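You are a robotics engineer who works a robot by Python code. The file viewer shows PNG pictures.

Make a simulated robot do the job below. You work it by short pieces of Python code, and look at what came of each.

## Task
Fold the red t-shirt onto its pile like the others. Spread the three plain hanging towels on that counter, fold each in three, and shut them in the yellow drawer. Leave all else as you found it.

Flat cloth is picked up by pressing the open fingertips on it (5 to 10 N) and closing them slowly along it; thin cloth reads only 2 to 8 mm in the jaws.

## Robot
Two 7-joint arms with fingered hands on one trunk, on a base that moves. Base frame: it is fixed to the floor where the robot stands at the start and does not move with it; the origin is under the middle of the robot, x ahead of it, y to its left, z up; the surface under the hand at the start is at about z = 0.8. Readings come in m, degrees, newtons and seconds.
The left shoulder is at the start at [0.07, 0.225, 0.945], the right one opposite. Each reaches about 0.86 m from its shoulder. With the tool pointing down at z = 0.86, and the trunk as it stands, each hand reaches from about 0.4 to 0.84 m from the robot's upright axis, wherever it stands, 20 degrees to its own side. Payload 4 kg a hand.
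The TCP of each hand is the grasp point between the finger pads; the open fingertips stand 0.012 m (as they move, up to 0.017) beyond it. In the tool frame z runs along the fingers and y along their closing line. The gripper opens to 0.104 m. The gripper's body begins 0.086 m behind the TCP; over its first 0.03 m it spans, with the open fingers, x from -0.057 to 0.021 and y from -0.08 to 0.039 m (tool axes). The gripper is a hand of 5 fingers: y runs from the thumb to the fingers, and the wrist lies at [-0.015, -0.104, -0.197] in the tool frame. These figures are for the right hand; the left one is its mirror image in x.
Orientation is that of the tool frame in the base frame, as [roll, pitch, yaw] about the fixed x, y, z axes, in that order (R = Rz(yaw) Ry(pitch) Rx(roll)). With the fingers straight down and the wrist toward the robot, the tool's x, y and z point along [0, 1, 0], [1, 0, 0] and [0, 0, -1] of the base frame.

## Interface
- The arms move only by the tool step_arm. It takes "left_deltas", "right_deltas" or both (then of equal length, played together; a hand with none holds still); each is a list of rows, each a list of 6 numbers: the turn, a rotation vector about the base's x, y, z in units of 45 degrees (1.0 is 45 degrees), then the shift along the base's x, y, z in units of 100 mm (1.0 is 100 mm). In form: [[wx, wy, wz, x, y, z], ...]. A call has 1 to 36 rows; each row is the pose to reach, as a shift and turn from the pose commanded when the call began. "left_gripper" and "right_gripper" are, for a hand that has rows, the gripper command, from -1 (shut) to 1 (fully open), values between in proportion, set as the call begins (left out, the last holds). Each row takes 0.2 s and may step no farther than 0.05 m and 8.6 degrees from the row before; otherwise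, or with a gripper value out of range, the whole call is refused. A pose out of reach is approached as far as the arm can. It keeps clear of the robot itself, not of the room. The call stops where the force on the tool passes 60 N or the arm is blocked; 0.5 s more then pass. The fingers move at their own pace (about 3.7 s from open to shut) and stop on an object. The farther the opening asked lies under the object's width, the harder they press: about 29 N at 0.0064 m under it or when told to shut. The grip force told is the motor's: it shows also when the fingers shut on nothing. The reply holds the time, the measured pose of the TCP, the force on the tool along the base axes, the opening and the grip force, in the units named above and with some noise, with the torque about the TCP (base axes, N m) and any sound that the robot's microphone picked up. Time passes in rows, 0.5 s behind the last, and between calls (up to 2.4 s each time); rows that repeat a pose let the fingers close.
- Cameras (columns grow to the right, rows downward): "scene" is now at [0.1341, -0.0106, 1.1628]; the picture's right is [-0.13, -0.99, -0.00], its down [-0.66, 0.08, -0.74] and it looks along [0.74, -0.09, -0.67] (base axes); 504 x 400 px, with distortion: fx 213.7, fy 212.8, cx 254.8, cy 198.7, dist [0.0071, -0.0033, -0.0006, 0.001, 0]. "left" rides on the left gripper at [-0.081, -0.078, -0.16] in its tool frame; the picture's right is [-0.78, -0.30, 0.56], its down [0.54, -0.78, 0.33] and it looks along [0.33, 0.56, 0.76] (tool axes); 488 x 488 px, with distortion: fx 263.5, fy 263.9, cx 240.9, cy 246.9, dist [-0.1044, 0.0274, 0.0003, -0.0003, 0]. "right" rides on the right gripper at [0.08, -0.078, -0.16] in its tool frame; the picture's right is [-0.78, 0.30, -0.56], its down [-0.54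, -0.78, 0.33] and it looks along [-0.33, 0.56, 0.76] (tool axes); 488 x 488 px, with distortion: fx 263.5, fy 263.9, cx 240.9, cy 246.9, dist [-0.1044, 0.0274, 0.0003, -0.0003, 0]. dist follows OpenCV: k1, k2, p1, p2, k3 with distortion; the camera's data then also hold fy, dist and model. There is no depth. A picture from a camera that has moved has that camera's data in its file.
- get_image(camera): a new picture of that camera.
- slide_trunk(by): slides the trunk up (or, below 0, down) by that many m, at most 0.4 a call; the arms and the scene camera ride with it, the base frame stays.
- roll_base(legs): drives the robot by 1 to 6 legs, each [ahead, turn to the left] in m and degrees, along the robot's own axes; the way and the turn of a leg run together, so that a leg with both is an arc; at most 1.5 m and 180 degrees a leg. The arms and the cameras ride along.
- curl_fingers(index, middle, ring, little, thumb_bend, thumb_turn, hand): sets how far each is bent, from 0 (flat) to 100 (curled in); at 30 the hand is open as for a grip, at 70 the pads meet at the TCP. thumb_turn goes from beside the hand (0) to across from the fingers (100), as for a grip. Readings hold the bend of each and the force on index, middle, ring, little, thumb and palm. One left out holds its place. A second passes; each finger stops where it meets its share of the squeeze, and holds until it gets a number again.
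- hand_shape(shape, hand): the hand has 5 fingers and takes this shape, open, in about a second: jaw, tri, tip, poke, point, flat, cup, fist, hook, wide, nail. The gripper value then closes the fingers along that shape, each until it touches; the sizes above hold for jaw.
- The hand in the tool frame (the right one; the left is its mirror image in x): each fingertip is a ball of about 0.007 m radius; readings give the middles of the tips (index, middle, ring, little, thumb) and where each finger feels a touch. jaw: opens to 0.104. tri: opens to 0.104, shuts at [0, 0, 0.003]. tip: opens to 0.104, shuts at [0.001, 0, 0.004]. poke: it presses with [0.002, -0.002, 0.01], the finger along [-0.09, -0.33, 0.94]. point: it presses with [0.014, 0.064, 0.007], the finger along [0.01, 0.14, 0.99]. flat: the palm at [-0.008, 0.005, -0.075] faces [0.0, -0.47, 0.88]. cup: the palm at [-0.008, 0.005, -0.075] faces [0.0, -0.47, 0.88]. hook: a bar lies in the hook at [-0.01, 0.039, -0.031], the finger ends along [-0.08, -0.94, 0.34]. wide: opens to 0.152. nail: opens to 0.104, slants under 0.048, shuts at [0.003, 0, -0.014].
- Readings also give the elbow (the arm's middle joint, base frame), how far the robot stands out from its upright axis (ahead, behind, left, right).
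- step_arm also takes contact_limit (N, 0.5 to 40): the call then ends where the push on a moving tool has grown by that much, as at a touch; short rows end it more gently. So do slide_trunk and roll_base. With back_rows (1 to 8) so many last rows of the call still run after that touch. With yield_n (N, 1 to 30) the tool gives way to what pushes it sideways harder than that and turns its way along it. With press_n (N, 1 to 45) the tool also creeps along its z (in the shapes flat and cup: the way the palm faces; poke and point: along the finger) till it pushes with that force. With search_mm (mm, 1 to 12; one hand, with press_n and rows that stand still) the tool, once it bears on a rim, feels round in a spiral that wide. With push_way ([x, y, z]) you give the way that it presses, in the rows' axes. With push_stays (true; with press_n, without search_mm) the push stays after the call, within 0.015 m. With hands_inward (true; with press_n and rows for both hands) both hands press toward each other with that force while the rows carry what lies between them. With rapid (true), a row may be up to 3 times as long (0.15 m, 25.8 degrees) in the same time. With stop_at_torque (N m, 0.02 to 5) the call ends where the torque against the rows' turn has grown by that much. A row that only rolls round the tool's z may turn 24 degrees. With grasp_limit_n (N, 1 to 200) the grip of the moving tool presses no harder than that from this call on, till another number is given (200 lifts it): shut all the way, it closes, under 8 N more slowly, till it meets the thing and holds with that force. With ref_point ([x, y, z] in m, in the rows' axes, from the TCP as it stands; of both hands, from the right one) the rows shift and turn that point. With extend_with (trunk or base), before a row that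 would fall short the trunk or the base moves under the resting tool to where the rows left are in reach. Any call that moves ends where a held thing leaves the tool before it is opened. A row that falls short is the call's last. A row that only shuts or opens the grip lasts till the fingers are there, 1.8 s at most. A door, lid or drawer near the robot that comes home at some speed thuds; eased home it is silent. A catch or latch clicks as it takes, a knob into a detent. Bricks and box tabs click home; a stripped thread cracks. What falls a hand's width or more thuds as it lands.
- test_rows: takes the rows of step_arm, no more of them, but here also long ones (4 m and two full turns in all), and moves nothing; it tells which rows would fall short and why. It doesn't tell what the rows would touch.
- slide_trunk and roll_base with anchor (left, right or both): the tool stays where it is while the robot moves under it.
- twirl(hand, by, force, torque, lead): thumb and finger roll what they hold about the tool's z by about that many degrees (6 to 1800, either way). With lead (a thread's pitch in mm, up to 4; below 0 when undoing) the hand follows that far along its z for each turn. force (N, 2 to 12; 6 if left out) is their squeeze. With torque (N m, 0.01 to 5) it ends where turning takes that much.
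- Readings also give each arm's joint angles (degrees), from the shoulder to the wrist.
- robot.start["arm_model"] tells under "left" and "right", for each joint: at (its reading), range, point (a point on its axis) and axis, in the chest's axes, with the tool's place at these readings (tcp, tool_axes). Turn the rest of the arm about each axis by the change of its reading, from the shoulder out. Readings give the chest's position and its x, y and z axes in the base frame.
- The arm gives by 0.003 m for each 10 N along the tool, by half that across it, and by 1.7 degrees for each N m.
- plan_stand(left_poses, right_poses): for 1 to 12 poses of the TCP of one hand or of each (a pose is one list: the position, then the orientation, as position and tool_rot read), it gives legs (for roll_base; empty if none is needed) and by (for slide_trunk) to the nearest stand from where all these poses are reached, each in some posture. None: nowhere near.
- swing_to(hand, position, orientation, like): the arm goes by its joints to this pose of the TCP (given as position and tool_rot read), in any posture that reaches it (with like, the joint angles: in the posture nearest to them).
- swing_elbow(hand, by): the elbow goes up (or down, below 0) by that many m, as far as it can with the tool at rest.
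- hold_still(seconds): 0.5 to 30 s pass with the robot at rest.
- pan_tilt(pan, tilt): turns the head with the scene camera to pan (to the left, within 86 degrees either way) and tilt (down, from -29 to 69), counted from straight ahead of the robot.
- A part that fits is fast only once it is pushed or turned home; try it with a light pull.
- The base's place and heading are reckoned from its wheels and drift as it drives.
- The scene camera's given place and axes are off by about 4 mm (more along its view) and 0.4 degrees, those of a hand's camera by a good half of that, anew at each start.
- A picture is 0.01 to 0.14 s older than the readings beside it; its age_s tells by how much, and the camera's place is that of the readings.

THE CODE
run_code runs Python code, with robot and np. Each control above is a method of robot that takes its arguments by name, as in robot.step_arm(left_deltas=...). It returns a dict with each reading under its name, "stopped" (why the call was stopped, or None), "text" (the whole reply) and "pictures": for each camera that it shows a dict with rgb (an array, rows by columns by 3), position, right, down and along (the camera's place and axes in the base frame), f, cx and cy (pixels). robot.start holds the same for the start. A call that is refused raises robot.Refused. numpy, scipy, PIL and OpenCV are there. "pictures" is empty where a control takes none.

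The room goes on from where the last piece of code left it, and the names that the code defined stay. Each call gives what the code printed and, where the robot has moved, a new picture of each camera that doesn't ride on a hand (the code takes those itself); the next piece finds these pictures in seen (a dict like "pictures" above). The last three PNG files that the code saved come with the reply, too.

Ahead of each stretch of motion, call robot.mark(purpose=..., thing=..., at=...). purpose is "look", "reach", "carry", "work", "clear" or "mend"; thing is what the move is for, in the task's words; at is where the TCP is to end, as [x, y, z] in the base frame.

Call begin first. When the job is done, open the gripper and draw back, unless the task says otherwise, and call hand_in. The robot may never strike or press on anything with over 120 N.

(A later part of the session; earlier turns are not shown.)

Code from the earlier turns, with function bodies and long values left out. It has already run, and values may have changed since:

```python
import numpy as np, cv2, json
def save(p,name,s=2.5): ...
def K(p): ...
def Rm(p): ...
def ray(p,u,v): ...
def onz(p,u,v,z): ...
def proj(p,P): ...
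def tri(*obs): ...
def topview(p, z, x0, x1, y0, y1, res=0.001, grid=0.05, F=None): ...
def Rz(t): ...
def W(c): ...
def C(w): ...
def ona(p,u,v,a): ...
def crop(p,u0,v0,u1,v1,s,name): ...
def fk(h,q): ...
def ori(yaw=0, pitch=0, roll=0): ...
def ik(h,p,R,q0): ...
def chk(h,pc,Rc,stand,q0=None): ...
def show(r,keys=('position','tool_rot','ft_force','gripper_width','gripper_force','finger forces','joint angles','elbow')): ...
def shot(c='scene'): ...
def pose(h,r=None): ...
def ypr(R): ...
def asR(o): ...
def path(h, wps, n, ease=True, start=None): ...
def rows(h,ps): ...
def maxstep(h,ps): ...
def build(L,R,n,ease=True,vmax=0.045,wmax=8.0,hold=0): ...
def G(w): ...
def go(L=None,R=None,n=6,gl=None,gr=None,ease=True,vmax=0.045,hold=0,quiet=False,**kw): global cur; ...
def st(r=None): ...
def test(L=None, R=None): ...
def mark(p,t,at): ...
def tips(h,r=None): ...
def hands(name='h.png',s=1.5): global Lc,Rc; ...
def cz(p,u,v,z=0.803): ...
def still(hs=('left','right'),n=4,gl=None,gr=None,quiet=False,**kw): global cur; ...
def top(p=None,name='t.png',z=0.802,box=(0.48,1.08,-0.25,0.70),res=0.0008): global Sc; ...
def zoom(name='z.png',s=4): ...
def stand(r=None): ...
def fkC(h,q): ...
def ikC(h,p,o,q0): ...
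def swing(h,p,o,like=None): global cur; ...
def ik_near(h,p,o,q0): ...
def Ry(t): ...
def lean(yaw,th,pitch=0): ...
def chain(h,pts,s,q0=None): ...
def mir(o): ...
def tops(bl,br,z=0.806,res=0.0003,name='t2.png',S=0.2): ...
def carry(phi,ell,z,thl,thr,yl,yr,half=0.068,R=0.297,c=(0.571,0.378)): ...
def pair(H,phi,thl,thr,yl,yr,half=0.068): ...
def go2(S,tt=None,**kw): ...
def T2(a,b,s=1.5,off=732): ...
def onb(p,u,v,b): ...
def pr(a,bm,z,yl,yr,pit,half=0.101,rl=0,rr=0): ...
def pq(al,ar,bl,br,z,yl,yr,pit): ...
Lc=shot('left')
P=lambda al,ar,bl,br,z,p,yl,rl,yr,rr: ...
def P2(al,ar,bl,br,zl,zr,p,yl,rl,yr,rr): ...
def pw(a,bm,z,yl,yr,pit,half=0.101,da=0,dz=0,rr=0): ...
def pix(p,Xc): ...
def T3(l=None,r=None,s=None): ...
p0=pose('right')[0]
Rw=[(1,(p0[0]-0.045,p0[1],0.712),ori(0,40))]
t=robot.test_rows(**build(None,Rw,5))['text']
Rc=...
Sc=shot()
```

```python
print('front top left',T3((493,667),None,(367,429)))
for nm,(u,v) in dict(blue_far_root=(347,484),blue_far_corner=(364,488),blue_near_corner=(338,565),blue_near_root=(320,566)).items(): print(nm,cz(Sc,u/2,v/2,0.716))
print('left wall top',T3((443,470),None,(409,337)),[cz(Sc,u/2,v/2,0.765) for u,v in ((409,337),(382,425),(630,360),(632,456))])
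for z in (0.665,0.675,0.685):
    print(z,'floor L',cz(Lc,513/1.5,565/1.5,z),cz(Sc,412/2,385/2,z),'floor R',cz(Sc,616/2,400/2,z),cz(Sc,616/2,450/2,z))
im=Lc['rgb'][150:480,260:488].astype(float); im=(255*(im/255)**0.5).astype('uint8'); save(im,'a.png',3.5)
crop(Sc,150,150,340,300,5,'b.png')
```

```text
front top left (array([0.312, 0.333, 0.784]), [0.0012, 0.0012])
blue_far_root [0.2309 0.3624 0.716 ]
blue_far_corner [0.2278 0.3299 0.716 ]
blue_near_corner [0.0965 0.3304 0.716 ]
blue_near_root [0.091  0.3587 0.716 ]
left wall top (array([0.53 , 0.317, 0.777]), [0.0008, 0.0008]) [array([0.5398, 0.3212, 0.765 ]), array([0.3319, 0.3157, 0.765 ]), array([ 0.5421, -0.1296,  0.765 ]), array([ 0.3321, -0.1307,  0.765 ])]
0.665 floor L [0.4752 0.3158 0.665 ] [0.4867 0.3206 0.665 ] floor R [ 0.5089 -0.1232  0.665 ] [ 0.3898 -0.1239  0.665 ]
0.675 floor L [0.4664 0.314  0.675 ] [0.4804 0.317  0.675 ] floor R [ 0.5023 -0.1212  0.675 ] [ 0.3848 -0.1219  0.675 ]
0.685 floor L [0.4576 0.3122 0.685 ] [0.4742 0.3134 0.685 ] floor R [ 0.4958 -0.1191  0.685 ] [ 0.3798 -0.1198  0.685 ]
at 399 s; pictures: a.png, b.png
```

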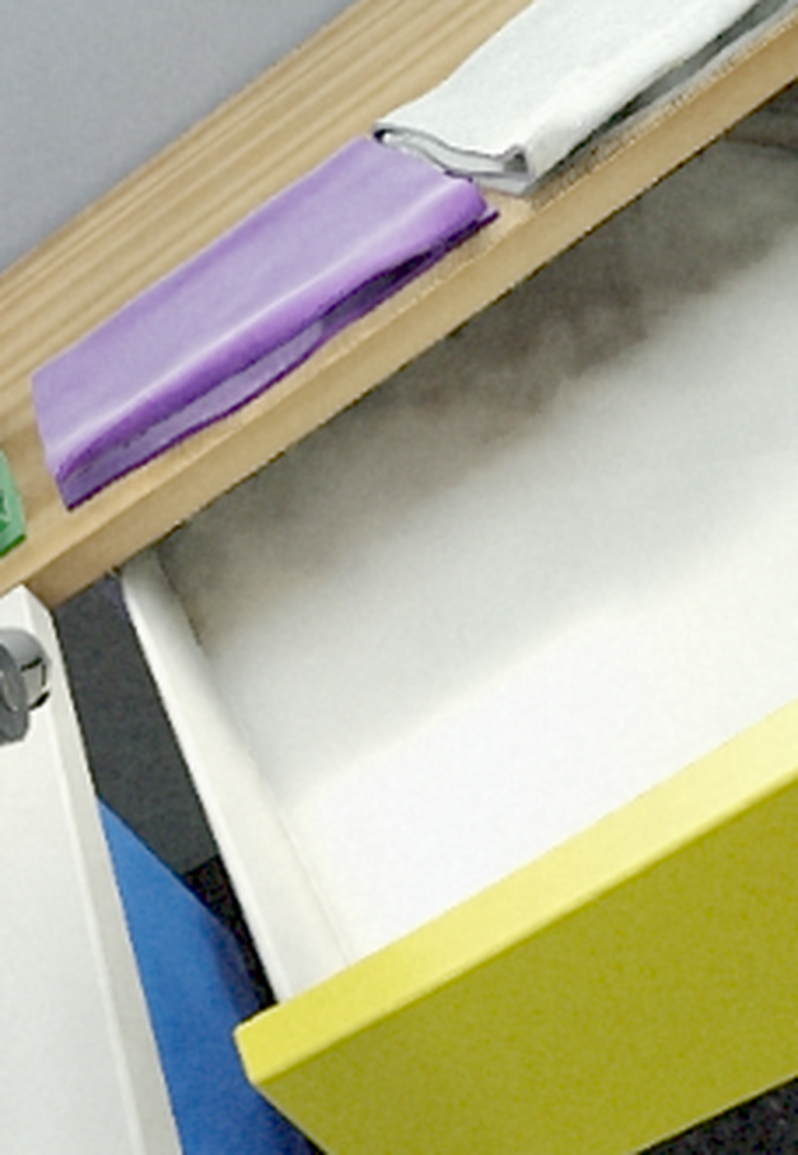

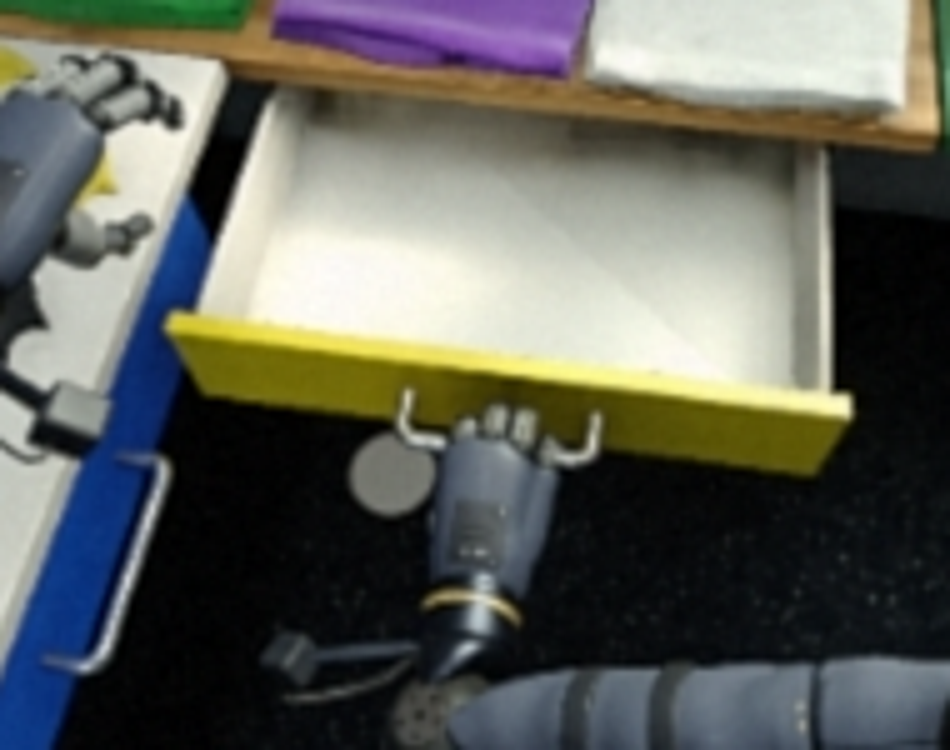

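```python
A=cz(Sc,150+705/5,150+365/5,0.673); B=cz(Sc,150+490/5,150+170/5,0.673); print(A,B)
sl=(B[0]-A[0])/(B[1]-A[1]); print('at right wall',A[0]+sl*(-0.127-A[1]),'at left wall',A[0]+sl*(0.319-A[1]))
print('farthest floor seen',cz(Lc,(260+700/3.5),(150+150/3.5),0.673),cz(Lc,(260+180/3.5),(150+540/3.5),0.673),cz(Lc,260+790/3.5,150+160/3.5,0.673))
top(Sc,name='top.png',z=0.673,box=(0.2,0.75,-0.25,0.45),res=0.0008)
im=Lc['rgb'][170:260,400:488].astype(float); im=(255*np.clip(im/120,0,1)**0.6).astype('uint8'); save(im,'a.png',8)
```

```text
[ 0.3853 -0.0553  0.673 ] [0.552  0.1439 0.673 ]
at right wall 0.32529804216867464 at left wall 0.6985319779116468
farthest floor seen [ 0.6947 -0.1128  0.673 ] [0.6808 0.302  0.673 ] [ 0.6329 -0.1155  0.673 ]
at 399 s; pictures: top.png, a.png
```

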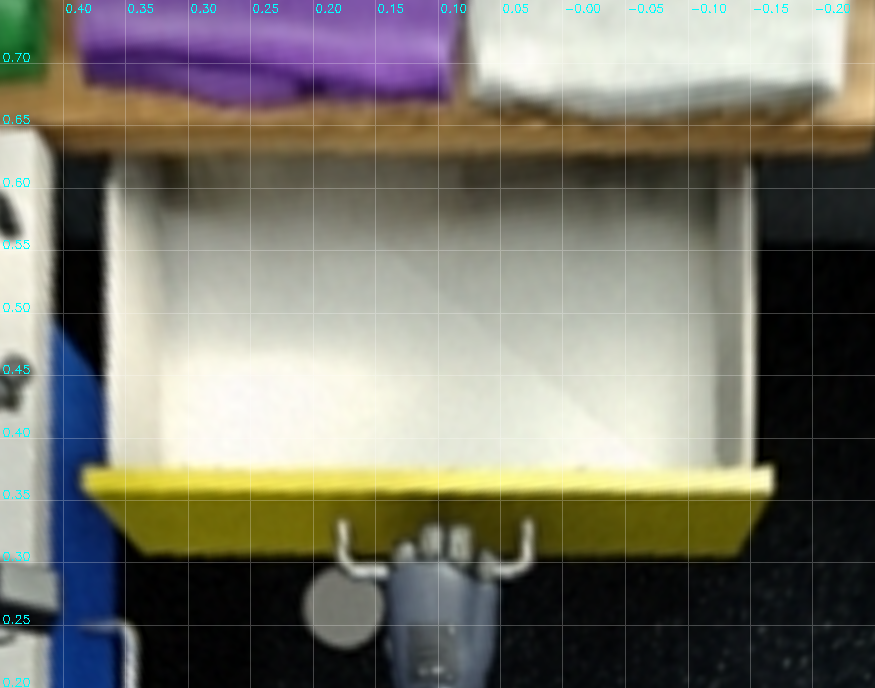

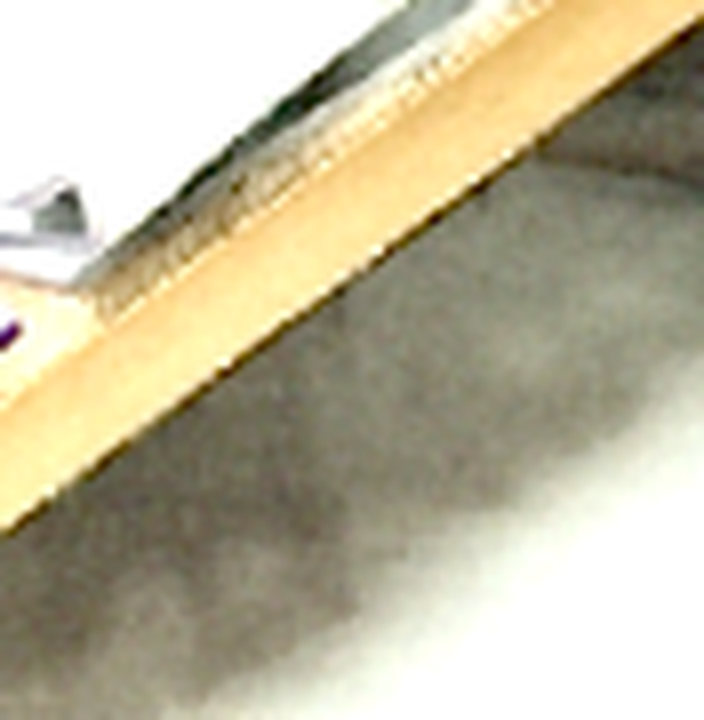

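```python
p0=pose('right')[0]
Rw=[(1,(p0[0]-0.045,p0[1],0.7115),ori(0,40))]
t=robot.test_rows(**build(None,Rw,5))['text']; print(t)
if 'every row is in reach' in t:
    go(R=Rw,n=5,contact_limit=12)
else:
    cur=robot.roll_base(legs=[[-0.045,0]],contact_limit=12); st()
Sc=shot(); top(Sc,name='top.png',z=0.716,box=(0.05,0.75,-0.25,0.45),res=0.0008)
```

```text
every row is in reach
right fingertips at the last pose, as now bent (base frame): [[0.264, 0.009, 0.713], [0.258, -0.007, 0.713], [0.252, -0.022, 0.719], [0.237, -0.031, 0.726], [0.251, 0.009, 0.705]]
stopped: None clock 400.9
  left [0.3279 0.3019 0.9497] ypr [-10.3  37.8  -0.1] F [ 2.6 -1.7  3.3] w 0.0492 gf 0.0 ff [0.0, 0.0, 0.0, 0.1, 0.1, 0.1] 
      q [40.3, 83.0, -89.5, 133.0, -46.7, -48.9, 115.7] elb [-0.01  0.58  1.2 ]
  right [0.2335 0.107  0.71  ] ypr [ 0.1 39.8 -0.9] F [ 5.5  3.4 -3.1] w 0.0013 gf 28.9 ff [15.3, 6.1, 1.8, 8.6, 28.7, 0.1] 
      q [20.1, 0.5, -106.0, 70.7, -53.7, -91.8, 114.3] elb [ 0.06 -0.18  0.94]
right joints allow a turn about the tool's z of: [20.0, -170.0]
at 401 s; pictures: scene, top.png
```

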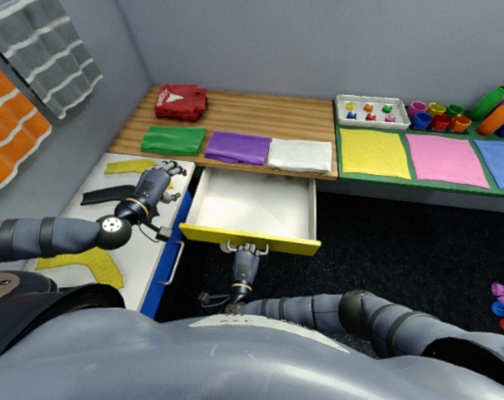

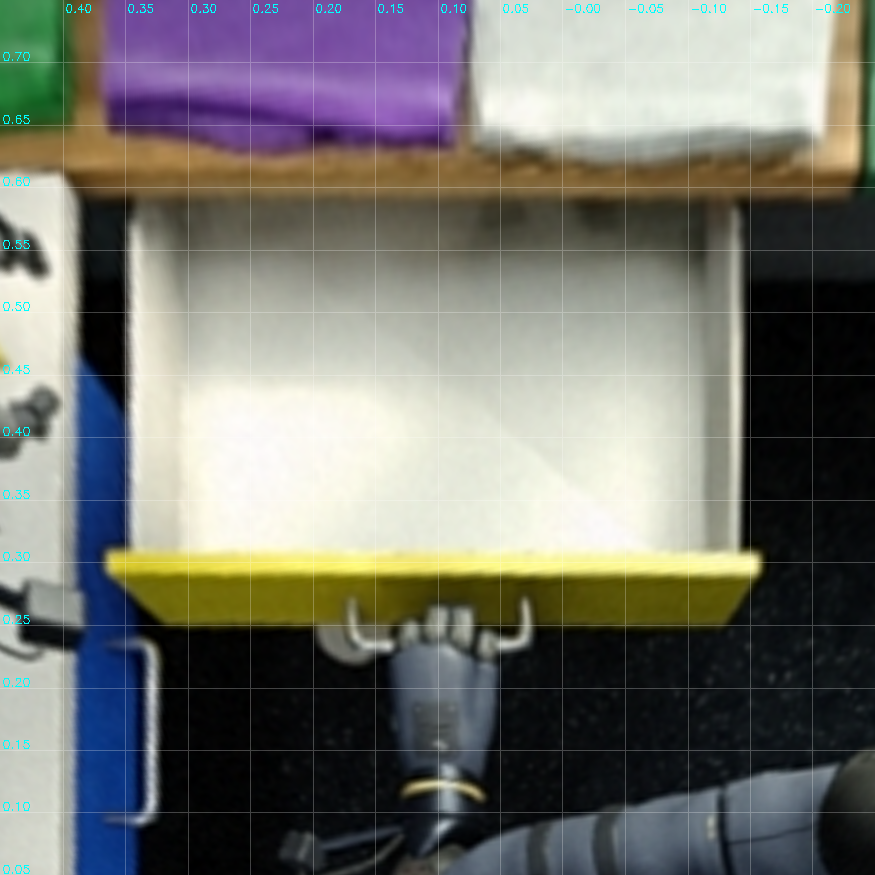

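```python
for s in ((-0.12,0.028,0,1.15),(-0.07,0.028,0,1.15),(-0.07,0.028,0,1.2)):
    print(s)
    S=[pr(0.555,-0.067,0.80,-14,14,36,0.093),pr(0.535,-0.067,0.812,-14,14,54,0.093),pr(0.50,-0.03,0.96,-14,14,35,0.093),pr(0.34,0.096,0.93,-14,14,12,0.093),pr(0.33,0.096,0.81,-14,14,5,0.093),pr(0.47,0.096,0.70,-14,14,0,0.093)]
    chain('left',[x[0] for x in S]+[((0.64,0.42,0.825),ori(10,25)),((0.60,0.05,0.825),ori(0,25))],s); chain('right',[x[1] for x in S],s)
```

```text
(-0.12, 0.028, 0, 1.15)
  l [0.555 0.026 0.8  ] err 0.0 marg 41 q [ 44.  18. -67.  81. -21. -43.  75.] elb [0.18 0.34 0.92] wr [0.36 0.09 0.9 ]
  l [0.535 0.026 0.812] err 0.0 marg 40 q [ 32.  17. -61.  82. -61. -39.  98.] elb [0.13 0.33 0.88] wr [0.32 0.09 0.84]
  l [0.5   0.063 0.96 ] err 0.0 marg 32 q [ 44.  25. -52. 112.   0. -65.  50.] elb [0.17 0.38 0.94] wr [0.31 0.13 1.06]
  l [0.34  0.189 0.93 ] err 0.0 marg 5 q [ 65.  61. -75. 139.  33. -72.  67.] elb [0.11 0.53 1.08] wr [0.2  0.24 1.1 ]
  l [0.33  0.189 0.81 ] err 0.0 marg 14 q [ 43.  56. -70. 130.  21. -68.  63.] elb [0.09 0.52 1.01] wr [0.22 0.23 1.  ]
  l [0.47  0.189 0.7  ] err 0.0 marg 57 q [ 41.  35. -62.  87.  30. -52.  38.] elb [0.14 0.43 0.94] wr [0.37 0.23 0.9 ]
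  l [0.64  0.42  0.825] err 0.0 marg 61 q [ 46.  38. -41.  63.  19. -34.  39.] elb [0.15 0.44 0.97] wr [0.46 0.4  0.96]
  l [0.6   0.05  0.825] err 0.0 marg 35 q [ 57.  12. -71.  72.  -1. -58.  72.] elb [0.23 0.31 0.98] wr [0.42 0.06 0.96]
  r [ 0.555 -0.16   0.8  ] err 0.0 marg 55 q [ 39.  42. -60.  89. -14. -26.  74.] elb [ 0.12 -0.4   0.96] wr [ 0.36 -0.22  0.9 ]
  r [ 0.535 -0.16   0.812] err 0.0 marg 55 q [ 18.  34. -37.  89. -74. -17. 112.] elb [ 0.05 -0.37  0.89] wr [ 0.32 -0.23  0.84]
  r [ 0.5   -0.123  0.96 ] err 0.0 marg 28 q [ 45.  47. -51. 116.  11. -53.  54.] elb [ 0.13 -0.43  0.99] wr [ 0.31 -0.19  1.06]
  r [0.34  0.003 0.93 ] err 0.0 marg 13 q [ 78.  32. -89. 131.  30. -88.  85.] elb [ 0.23 -0.36  1.09] wr [ 0.2  -0.05  1.1 ]
  r [0.33  0.003 0.81 ] err 0.0 marg 22 q [ 59.  31. -89. 122.  19. -82.  79.] elb [ 0.2  -0.35  1.  ] wr [ 0.22 -0.04  1.  ]
  r [0.47  0.003 0.7  ] err 0.0 marg 41 q [ 47.  18. -71.  79.  22. -59.  51.] elb [ 0.19 -0.28  0.94] wr [ 0.37 -0.04  0.9 ]
(-0.07, 0.028, 0, 1.15)
  l [0.555 0.026 0.8  ] err 0.0 marg 44 q [ 39.  21. -68.  92. -24. -50.  74.] elb [0.2  0.35 0.91] wr [0.36 0.09 0.9 ]
  l [0.535 0.026 0.812] err 0.0 marg 43 q [ 27.  20. -63.  92. -61. -44.  94.] elb [0.15 0.35 0.87] wr [0.32 0.09 0.84]
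  l [0.5   0.063 0.96 ] err 0.0 marg 22 q [ 37.  23. -48. 122.  -4. -72.  46.] elb [0.19 0.37 0.91] wr [0.31 0.13 1.06]
  l [0.34  0.189 0.93 ] err 20.4 marg 0 q [ 73.  64. -83. 144.  37. -72.  71.] elb [0.16 0.54 1.1 ] wr [0.23 0.24 1.11]
  l [0.33  0.189 0.81 ] err 0.0 marg 6 q [ 36.  59. -70. 138.  15. -71.  66.] elb [0.12 0.53 1.01] wr [0.22 0.23 1.  ]
  l [0.47  0.189 0.7  ] err 0.0 marg 46 q [ 35.  40. -62.  98.  25. -55.  44.] elb [0.16 0.45 0.94] wr [0.37 0.23 0.9 ]
  l [0.64  0.42  0.825] err 0.0 marg 66 q [ 39.  46. -42.  78.  15. -38.  49.] elb [0.16 0.48 0.97] wr [0.46 0.4  0.96]
  l [0.6   0.05  0.825] err 0.0 marg 38 q [ 49.  15. -67.  85.  -6. -66.  70.] elb [0.25 0.32 0.95] wr [0.42 0.06 0.96]
  r [ 0.555 -0.16   0.8  ] err 0.0 marg 44 q [ 40.  50. -70. 100. -23. -33.  89.] elb [ 0.15 -0.44  0.98] wr [ 0.36 -0.22  0.9 ]
  r [ 0.535 -0.16   0.812] err 0.0 marg 45 q [ 18.  44. -49.  99. -70. -29. 115.] elb [ 0.09 -0.42  0.92] wr [ 0.32 -0.23  0.84]
  r [ 0.5   -0.123  0.96 ] err 0.0 marg 17 q [ 41.  51. -51. 127.   8. -57.  59.] elb [ 0.15 -0.44  0.99] wr [ 0.31 -0.19  1.06]
  r [0.34  0.003 0.93 ] err 0.0 marg 4 q [ 76.  30. -89. 140.  28. -97.  89.] elb [ 0.29 -0.34  1.08] wr [ 0.2  -0.05  1.1 ]
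  r [0.33  0.003 0.81 ] err 0.0 marg 14 q [ 58.  31. -94. 130.  15. -89.  85.] elb [ 0.25 -0.35  1.  ] wr [ 0.22 -0.04  1.  ]
  r [0.47  0.003 0.7  ] err 0.0 marg 45 q [ 42.  22. -71.  91.  17. -64.  56.] elb [ 0.22 -0.3   0.92] wr [ 0.37 -0.04  0.9 ]
(-0.07, 0.028, 0, 1.2)
  l [0.555 0.026 0.8  ] err 0.0 marg 42 q [ 36.  19. -69.  85. -32. -45.  82.] elb [0.19 0.34 0.95] wr [0.36 0.09 0.9 ]
  l [0.535 0.026 0.812] err 0.0 marg 41 q [ 25.  18. -64.  83. -72. -42. 106.] elb [0.14 0.34 0.91] wr [0.32 0.09 0.84]
  l [0.5   0.063 0.96 ] err 0.0 marg 26 q [ 29.  23. -47. 118. -10. -64.  47.] elb [0.16 0.37 0.94] wr [0.31 0.13 1.06]
  l [0.34  0.189 0.93 ] err 7.7 marg 0 q [ 35.  60. -57. 144.  20. -75.  62.] elb [0.11 0.53 1.06] wr [0.21 0.24 1.1 ]
  l [0.33  0.189 0.81 ] err 0.0 marg 12 q [ 21.  55. -60. 132.   8. -66.  61.] elb [0.08 0.51 1.01] wr [0.22 0.23 1.  ]
  l [0.47  0.189 0.7  ] err 0.0 marg 54 q [ 28.  35. -56.  90.  20. -50.  39.] elb [0.14 0.43 0.96] wr [0.37 0.23 0.9 ]
  l [0.64  0.42  0.825] err 0.0 marg 64 q [ 35.  41. -38.  72.  10. -32.  48.] elb [0.16 0.46 1.  ] wr [0.46 0.4  0.96]
  l [0.6   0.05  0.825] err 0.0 marg 37 q [ 46.  14. -68.  79. -11. -60.  74.] elb [0.24 0.31 0.98] wr [0.42 0.06 0.96]
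  r [ 0.555 -0.16   0.8  ] err 0.0 marg 52 q [ 36.  45. -69.  92. -35. -30.  97.] elb [ 0.15 -0.42  1.01] wr [ 0.36 -0.22  0.9 ]
  r [ 0.535 -0.16   0.812] err 0.0 marg 43 q [ 17.  40. -51.  89. -86. -30. 129.] elb [ 0.09 -0.4   0.95] wr [ 0.32 -0.23  0.84]
  r [ 0.5   -0.123  0.96 ] err 0.0 marg 21 q [ 29.  47. -45. 123.   1. -52.  55.] elb [ 0.13 -0.43  1.  ] wr [ 0.31 -0.19  1.06]
  r [0.34  0.003 0.93 ] err 0.0 marg 7 q [ 48.  29. -75. 137.  10. -98.  71.] elb [ 0.23 -0.34  1.01] wr [ 0.2  -0.05  1.1 ]
  r [0.33  0.003 0.81 ] err 0.0 marg 20 q [ 28.  29. -71. 124.  -1. -84.  62.] elb [ 0.15 -0.34  0.94] wr [ 0.22 -0.04  1.  ]
  r [0.47  0.003 0.7  ] err 0.0 marg 42 q [ 37.  19. -69.  83.  12. -58.  53.] elb [ 0.2  -0.29  0.95] wr [ 0.37 -0.04  0.9 ]
at 401 s; pictures: none, as the robot has not moved
```

```python
mark('clear','yellow drawer',(0.22,0.107,0.76))
p0=pose('right')[0]
Rw=[(0.35,p0+[-0.002,0,0.003],ori(0,40)),(0.65,p0+[-0.014,0,0.02],ori(0,38)),(1,p0+[-0.02,0,0.06],ori(0,30))]
t=robot.test_rows(**build(None,Rw,6))['text']; print(t)
if 'every row is in reach' in t:
    go(R=Rw,n=6,gr=0.028,quiet=True)
    mark('reach','white towel',(0.552,-0.16,0.80))
    Rw=[(0.3,(0.235,0.06,0.85),ori(4,25)),(0.65,(0.38,-0.08,0.89),ori(10,32)),(1,(0.525,-0.16,0.85),ori(14,36))]
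    Lw=[(0.55,(0.43,0.2,0.92),ori(-12,37)),(1,(0.525,0.026,0.85),ori(-14,36))]
    t=robot.test_rows(**build(Lw,Rw,14))['text']; print(t)
    if 'every row is in reach' in t:
        go(L=Lw,R=Rw,n=14,gl=0.054,gr=0.054)
        hands(); top(name='top.png',box=(0.45,0.85,-0.30,0.4),res=0.0007)
```

```text
every row is in reach
right fingertips at the last pose, as now bent (base frame): [[0.246, 0.018, 0.773], [0.239, 0.0, 0.772], [0.234, -0.014, 0.777], [0.22, -0.025, 0.785], [0.232, 0.018, 0.766]]
every row is in reach
left fingertips at the last pose, as now bent (base frame): [[0.511, -0.205, 0.866], [0.522, -0.191, 0.866], [0.53, -0.178, 0.869], [0.534, -0.162, 0.88], [0.473, -0.168, 0.828]]
right fingertips at the last pose, as now bent (base frame): [[0.44, -0.351, 0.859], [0.437, -0.368, 0.859], [0.433, -0.383, 0.863], [0.425, -0.397, 0.874], [0.404, -0.351, 0.834]]
stopped: None clock 407.4
  left [0.5251 0.0254 0.8502] ypr [-13.9  36.3   0. ] F [ 0.9 -2.6  1.9] w 0.0528 gf 0.1 ff [0.0, 0.0, 0.0, 0.0, 0.1, 0.0] 
      q [50.5, 20.4, -88.2, 80.5, -28.0, -48.9, 98.3] elb [0.2  0.35 1.05]
  right [ 0.5256 -0.1593  0.8496] ypr [14.2 36.   0.3] F [-0.1  1.2 -0.8] w 0.0531 gf 0.0 ff [0.1, 0.0, 0.0, 0.0, 0.1, 0.0] 
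      q [44.5, 44.5, -79.0, 87.5, -36.3, -30.4, 105.4] elb [ 0.13 -0.42  1.08]
left joints allow a turn about the tool's z of: [330.0, -110.0]
right joints allow a turn about the tool's z of: [200.0, -300.0]
at 407 s; pictures: scene, h.png, top.png
```

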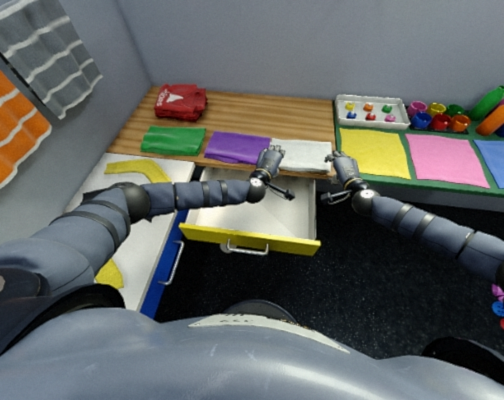

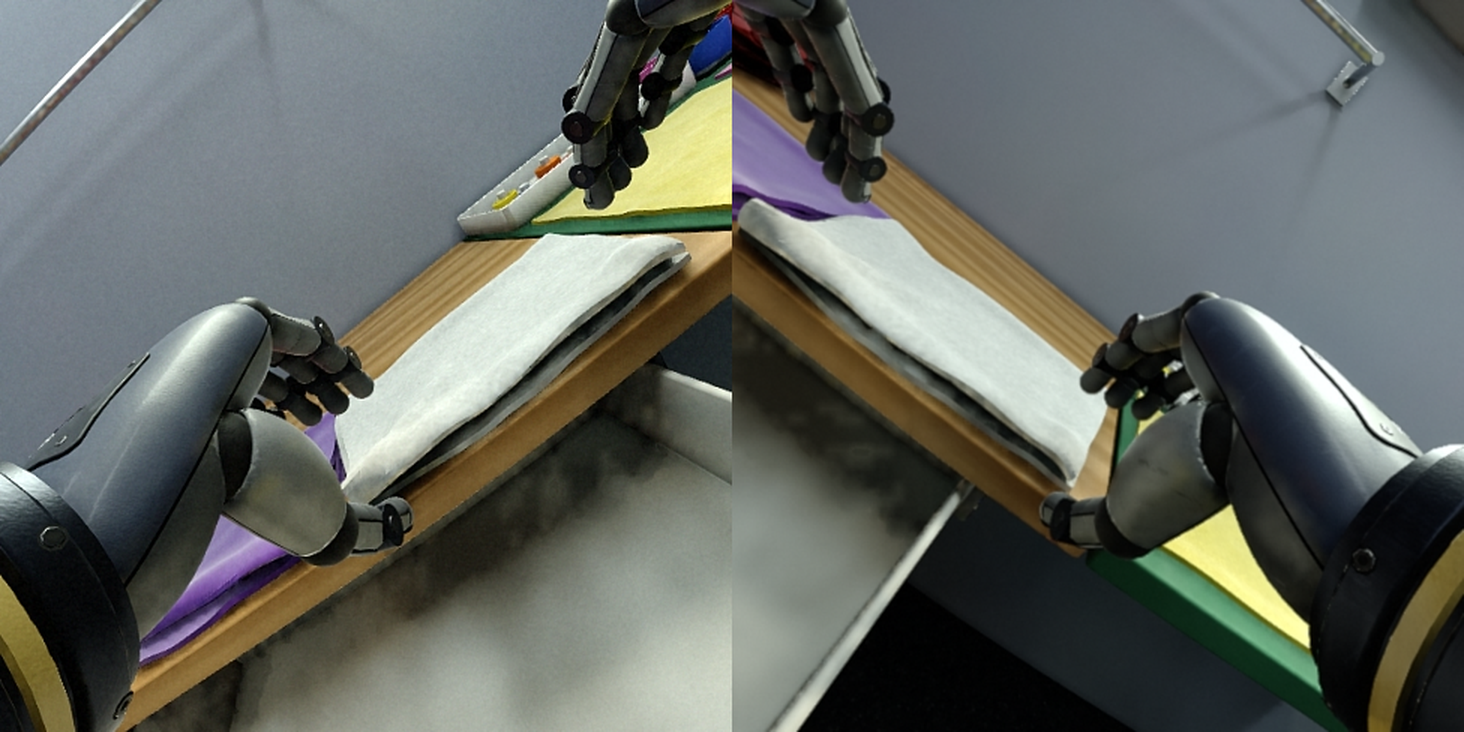

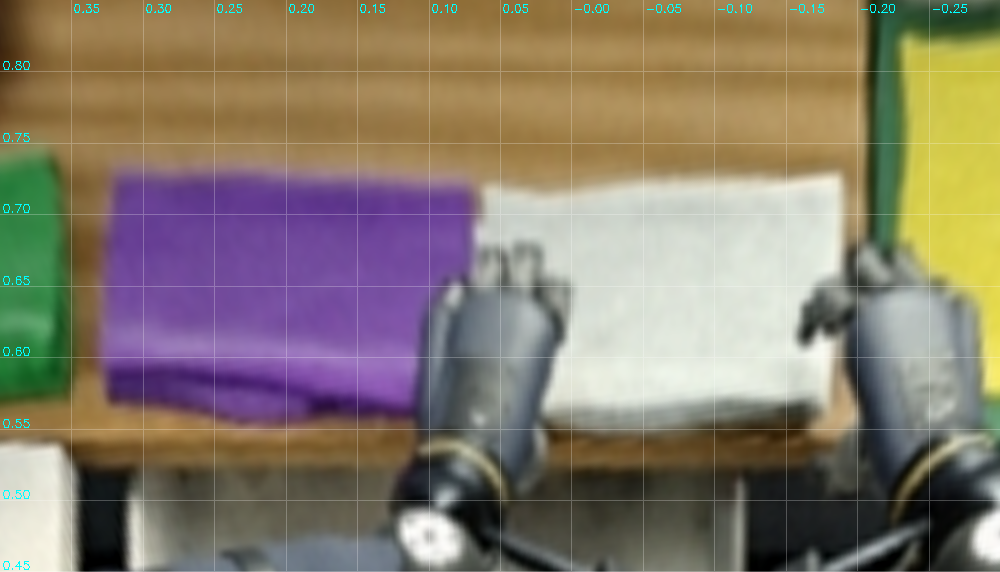

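```python
print('right hem corner',T2((690,259),(1070,489)))
print('hem',[cz(Lc,u/1.5,v/1.5,0.804) for u,v in ((385,497),(450,459),(520,405),(600,333))])
print('hem R',[cz(Rc,(u-732)/1.5,v/1.5,0.804) for u,v in ((741,232),(800,289),(900,375),(1000,444))])
print('slab low edge',[cz(Lc,u/1.5,v/1.5,0.776) for u,v in ((300,617),(500,474),(660,352))],[cz(Rc,(u-732)/1.5,v/1.5,0.776) for u,v in ((760,316),(960,475))])
print('side wall top at slab',T2((655,365),(966,485)))
print('floor/back corner',[cz(Lc,600/1.5,405/1.5,z) for z in (0.667,0.673)])
crop(Lc,230,140,488,380,4,'a.png'); crop(Rc,0,120,258,380,4,'b.png')
print(tips('left').round(3),tips('right').round(3))
```

```text
right hem corner (array([ 0.551, -0.177,  0.805]), [0.0019, 0.0019])
hem [array([0.55  , 0.0451, 0.804 ]), array([0.5414, 0.0003, 0.804 ]), array([ 0.5417, -0.0485,  0.804 ]), array([ 0.5484, -0.1097,  0.804 ])]
hem R [array([0.5561, 0.0664, 0.804 ]), array([0.5486, 0.0141, 0.804 ]), array([ 0.5438, -0.0613,  0.804 ]), array([ 0.5502, -0.1283,  0.804 ])]
slab low edge [array([0.5395, 0.137 , 0.776 ]), array([ 0.5403, -0.0165,  0.776 ]), array([ 0.5386, -0.1299,  0.776 ])] [array([0.5441, 0.0259, 0.776 ]), array([ 0.5423, -0.1213,  0.776 ])]
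side wall top at slab (array([ 0.546, -0.128,  0.767]), [0.0019, 0.0019])
floor/back corner [array([ 0.6626, -0.1314,  0.667 ]), array([ 0.6556, -0.1288,  0.673 ])]
[[0.552 0.012 0.867]
 [0.557 0.029 0.867]
 [0.558 0.045 0.87 ]
 [0.557 0.061 0.881]
 [0.499 0.031 0.827]] [[ 0.553 -0.146  0.867]
 [ 0.558 -0.163  0.867]
 [ 0.56  -0.179  0.87 ]
 [ 0.558 -0.196  0.881]
 [ 0.5   -0.166  0.827]]
at 407 s; pictures: a.png, b.png
```

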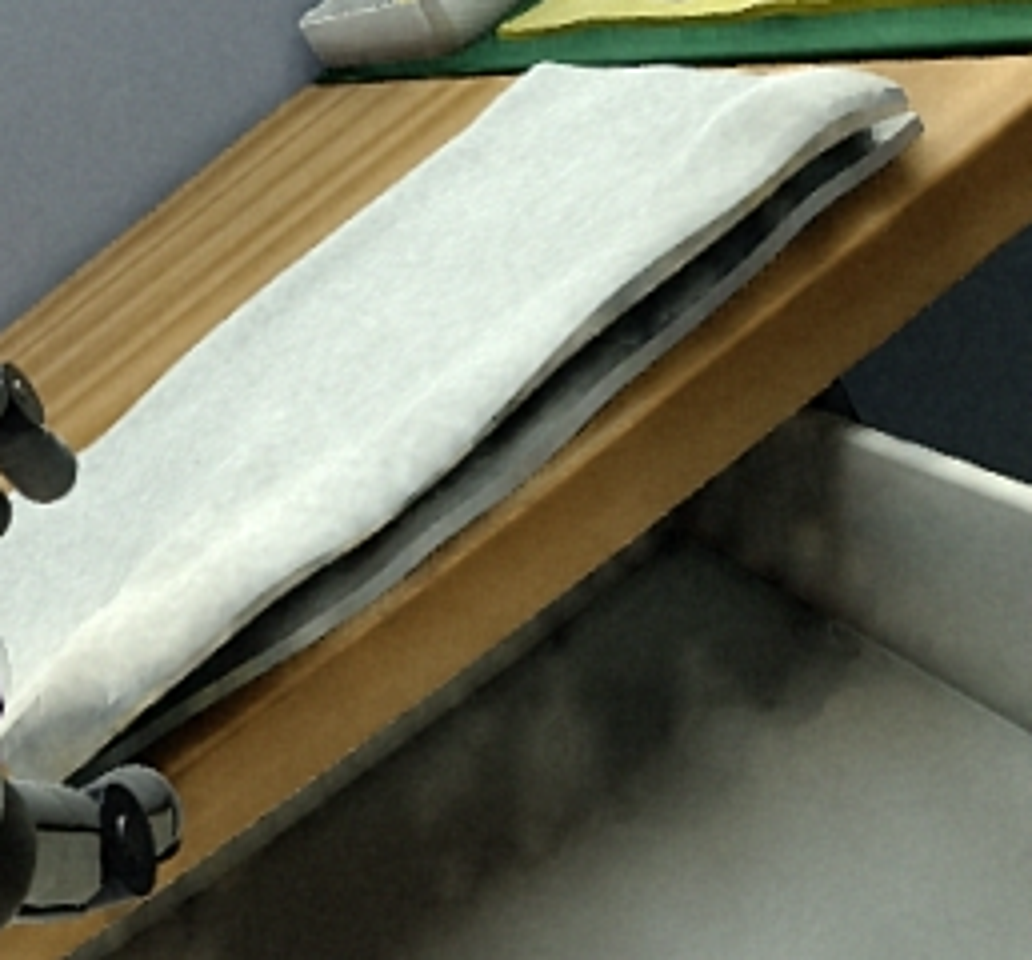

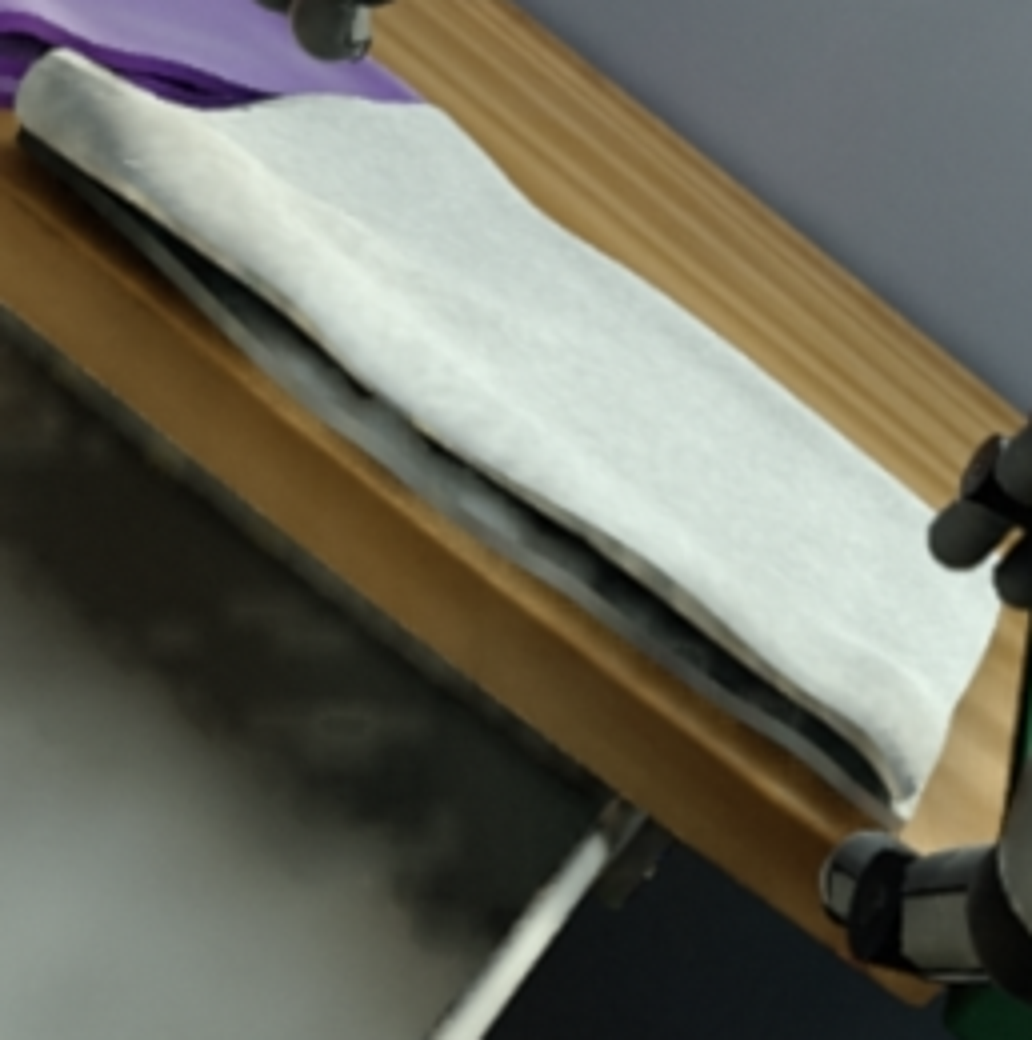

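```python
def tcp_from_finger(h,Fa,b,Fz,w,yaw,th):
    Q=ori(yaw,th); off=Q@np.array([0.006 if h=='right' else -0.006,w/2+0.007,0.003])
    return np.array([Fa-off[0],b,Fz-off[2]]),Q
def edge_path(h,hem,b,yaw,w0=0.058,Fz=0.8185,n=11,edge=0.541):
    out=[]
    for i in range(0,n+1):
        s=min(1,i/(n-0.5)); w=w0*(1-s)
        Fa=np.interp(s,[0,0.4,0.72,1],[edge+0.042,edge+0.012,edge+0.001,edge-0.006]); th=np.interp(s,[0,0.42,1],[36,51,53])
        out.append(tcp_from_finger(h,Fa,b,Fz,w,yaw,th))
    return out
EL=edge_path('left',0.551,0.033,-14); ER=edge_path('right',0.551,-0.155,14)
for i,(p,Q) in enumerate(ER):
    w=0.058*(1-min(1,i/10.5)); print(i,p.round(4),'thumb',(p+Q@np.array([0,-w/2-0.008,0.002])).round(4),'wrist',(p+Q@np.array([-0.015,-0.104,-0.197])).round(3))
mark('reach','white towel',ER[0][0])
go(L=[(0.6,EL[0][0]+[0,0,0.02],EL[0][1]),(1,*EL[0])],R=[(0.6,ER[0][0]+[0,0,0.02],ER[0][1]),(1,*ER[0])],n=6,gl=0.058,gr=0.058)
hands(); print(tips('left').round(3),tips('right').round(3))
```

```text
0 [ 0.5545 -0.155   0.7998] thumb [ 0.5266 -0.162   0.7764] wrist [ 0.364 -0.218  0.898]
1 [ 0.5505 -0.155   0.7997] thumb [ 0.5261 -0.1611  0.7764] wrist [ 0.355 -0.219  0.886]
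2 [ 0.5465 -0.155   0.8   ] thumb [ 0.5254 -0.1603  0.7771] wrist [ 0.346 -0.22   0.874]
3 [ 0.5423 -0.155   0.8006] thumb [ 0.5244 -0.1595  0.7785] wrist [ 0.338 -0.221  0.862]
4 [ 0.538  -0.155   0.8014] thumb [ 0.5231 -0.1587  0.7804] wrist [ 0.331 -0.222  0.85 ]
5 [ 0.5361 -0.155   0.8031] thumb [ 0.5235 -0.1581  0.7838] wrist [ 0.328 -0.222  0.846]
6 [ 0.5346 -0.155   0.8052] thumb [ 0.5237 -0.1577  0.7879] wrist [ 0.326 -0.223  0.846]
7 [ 0.533  -0.155   0.8072] thumb [ 0.5239 -0.1573  0.7921] wrist [ 0.324 -0.223  0.847]
8 [ 0.5318 -0.155   0.8094] thumb [ 0.5245 -0.1568  0.7964] wrist [ 0.323 -0.223  0.848]
9 [ 0.5311 -0.155   0.8115] thumb [ 0.5255 -0.1564  0.8006] wrist [ 0.322 -0.223  0.849]
10 [ 0.5304 -0.155   0.8136] thumb [ 0.5265 -0.156   0.8049] wrist [ 0.321 -0.223  0.85 ]
11 [ 0.53   -0.155   0.8147] thumb [ 0.5269 -0.1558  0.8071] wrist [ 0.32  -0.223  0.85 ]
stopped: None clock 409.1
  left [0.5542 0.0334 0.8003] ypr [-13.9  35.7   0.2] F [1.7 0.9 5.1] w 0.0568 gf 0.2 ff [0.0, 0.0, 0.0, 0.0, 0.0, 0.0] 
      q [48.0, 14.9, -86.7, 64.1, -36.1, -39.4, 106.0] elb [0.19 0.32 1.03]
  right [ 0.5539 -0.1553  0.8004] ypr [13.7 36.  -0.2] F [0.3 1.1 0.5] w 0.0574 gf 0.1 ff [0.1, 0.0, 0.1, 0.0, 0.1, 0.0] 
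      q [41.2, 35.6, -75.0, 71.6, -49.6, -24.6, 114.8] elb [ 0.14 -0.38  1.04]
left joints allow a turn about the tool's z of: [140.0, -90.0]
right joints allow a turn about the tool's z of: [200.0, -10.0]
[[0.584 0.019 0.818]
 [0.587 0.036 0.818]
 [0.59  0.052 0.821]
 [0.587 0.068 0.833]
 [0.527 0.04  0.776]] [[ 0.583 -0.142  0.818]
 [ 0.587 -0.158  0.818]
 [ 0.589 -0.174  0.822]
 [ 0.587 -0.191  0.834]
 [ 0.526 -0.161  0.777]]
at 409 s; pictures: scene, h.png
```

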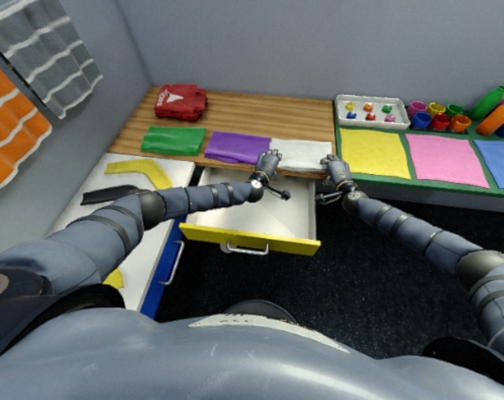

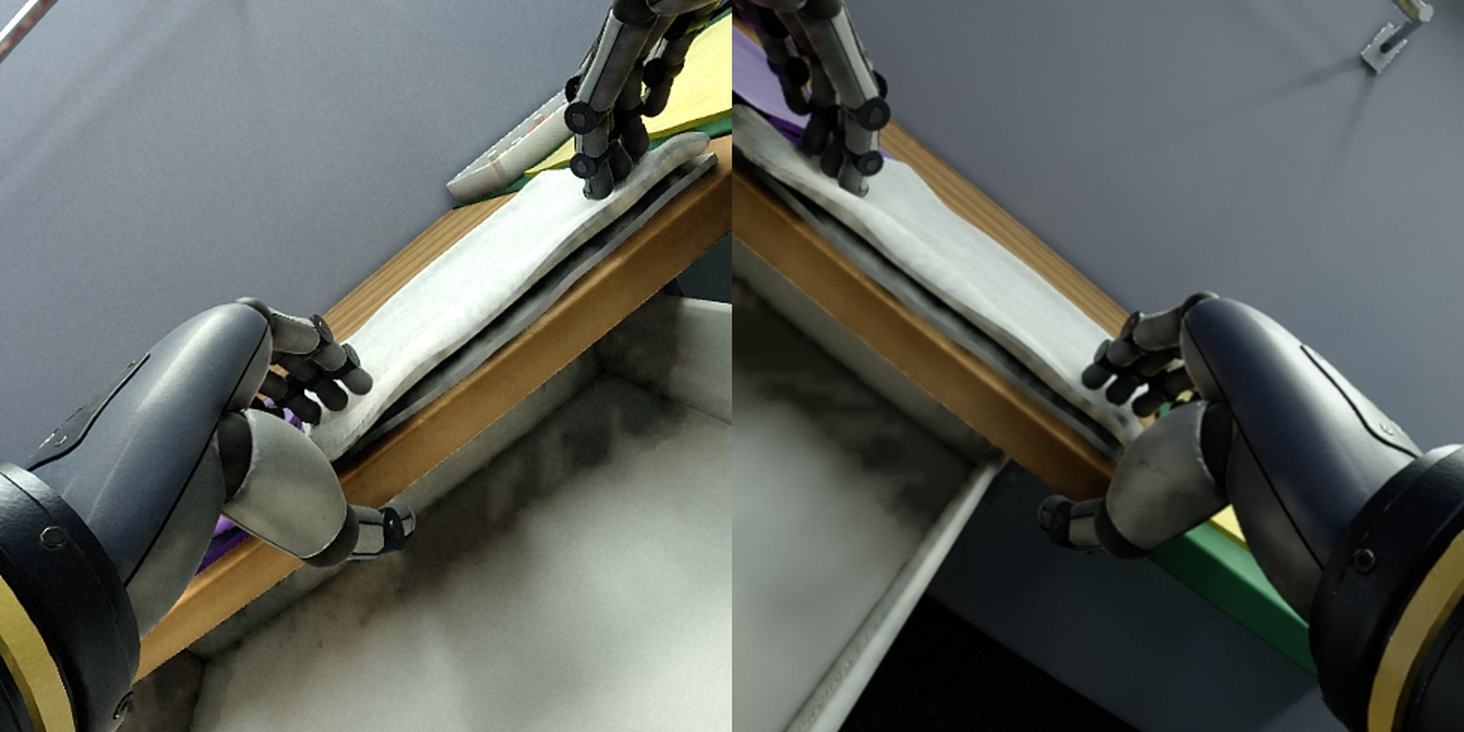

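```python
def play(Lp,Rp,gl=None,gr=None,quiet=False,**kw):
    global cur
    a={}
    if Lp is not None: a['left_deltas']=rows('left',[(np.array(p,float),asR(Q)) for p,Q in Lp])
    if Rp is not None: a['right_deltas']=rows('right',[(np.array(p,float),asR(Q)) for p,Q in Rp])
    if gl is not None: a['left_gripper']=G(gl)
    if gr is not None: a['right_gripper']=G(gr)
    cur=robot.step_arm(**a,**kw)
    if not quiet: st()
w5=0.058*(1-5/10.5)
play(EL[1:6],ER[1:6],gl=w5,gr=w5)
hands(); print(tips('left').round(3),tips('right').round(3))
```

```text
stopped: None clock 410.6
  left [0.5351 0.0326 0.803 ] ypr [-14.2  51.3   0. ] F [ 1.2 -0.9  3.8] w 0.0287 gf 0.0 ff [0.0, 0.0, 0.0, 0.0, 0.0, 0.0] 
      q [41.3, 14.0, -86.9, 60.6, -66.8, -48.3, 128.6] elb [0.17 0.31 1.01]
  right [ 0.5362 -0.1549  0.8031] ypr [14.3 51.4  0.1] F [ 1.6  1.7 -0.6] w 0.03 gf 0.0 ff [0.0, 0.0, 0.0, 0.0, 0.0, 0.0] 
      q [32.8, 33.7, -70.9, 67.4, -89.0, -36.0, 146.2] elb [ 0.11 -0.37  1.01]
left joints allow a turn about the tool's z of: [110.0, -100.0]
right joints allow a turn about the tool's z of: [210.0, -120.0]
[[0.55  0.023 0.819]
 [0.555 0.039 0.818]
 [0.556 0.056 0.821]
 [0.552 0.072 0.83 ]
 [0.523 0.036 0.784]] [[ 0.552 -0.144  0.818]
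 [ 0.556 -0.161  0.82 ]
 [ 0.556 -0.178  0.819]
 [ 0.552 -0.196  0.829]
 [ 0.527 -0.158  0.787]]
at 411 s; pictures: scene, h.png
```

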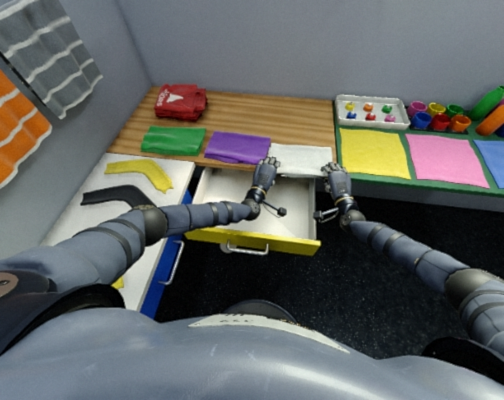

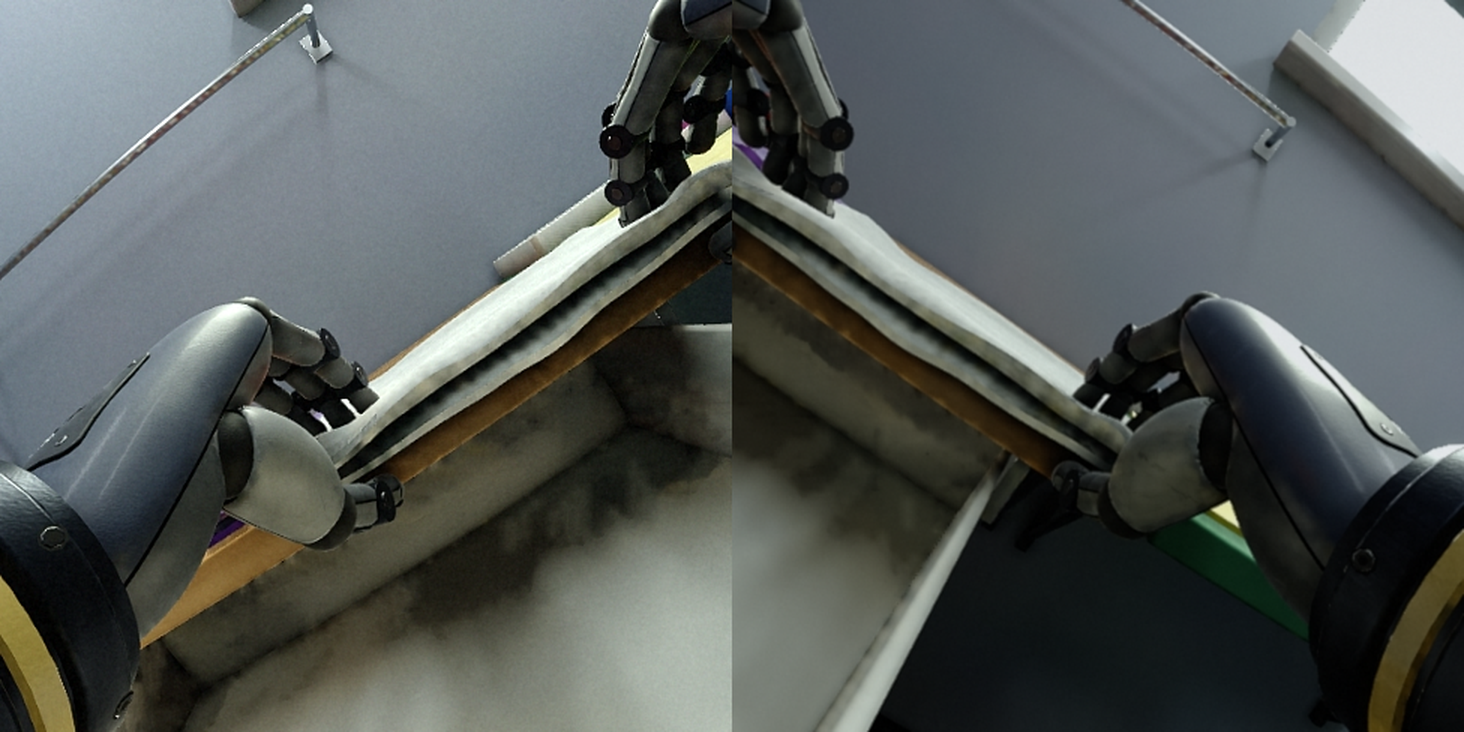

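```python
play(EL[6:]+[EL[-1]],ER[6:]+[ER[-1]],gl=0,gr=0)
hands('h0.png')
mark('carry','white towel',(0.47,0.19,0.70))
go2([pr(0.528,-0.061,0.85,-14,14,49,0.094),pr(0.53,-0.061,0.91,-14,14,38,0.094)],n=6)
hands()
```

```text
stopped: None clock 412.6
  left [0.53   0.0334 0.816 ] ypr [-13.8  52.8   0.1] F [ 2.1 -3.7  6. ] w 0.0 gf 29.1 ff [0.0, 0.0, 0.0, 0.0, 0.0, 0.0] 
      q [41.7, 15.3, -87.7, 63.9, -65.9, -50.8, 127.1] elb [0.17 0.32 1.01]
  right [ 0.53   -0.1546  0.8157] ypr [14.  53.2 -0.2] F [0.8 3.6 1.5] w 0.0 gf 29.1 ff [0.0, 0.0, 0.0, 0.1, 0.0, 0.1] 
      q [31.7, 34.9, -70.0, 70.6, -88.6, -37.5, 144.3] elb [ 0.1  -0.37  1.01]
left joints allow a turn about the tool's z of: [120.0, -110.0]
right joints allow a turn about the tool's z of: [210.0, -120.0]
stopped: None clock 414.4
  left [0.5301 0.0319 0.9074] ypr [-14.3  38.2  -0.2] F [-0.4 -2.6  3.4] w 0.0 gf 29.3 ff [0.0, 0.1, 0.1, 0.0, 0.1, 0.0] 
      q [52.3, 24.0, -83.7, 88.7, -23.2, -50.5, 91.0] elb [0.2  0.37 1.06]
  right [ 0.5304 -0.1542  0.908 ] ypr [13.8 37.8  0.2] F [ 0.6  4.6 -1.8] w 0.0 gf 28.4 ff [0.1, 0.0, 0.0, 0.1, 0.0, 0.1] 
      q [45.5, 47.0, -73.8, 95.3, -25.4, -32.9, 93.2] elb [ 0.12 -0.43  1.09]
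left joints allow a turn about the tool's z of: [330.0, -120.0]
right joints allow a turn about the tool's z of: [200.0, -310.0]
at 415 s; pictures: scene, h0.png, h.png
```

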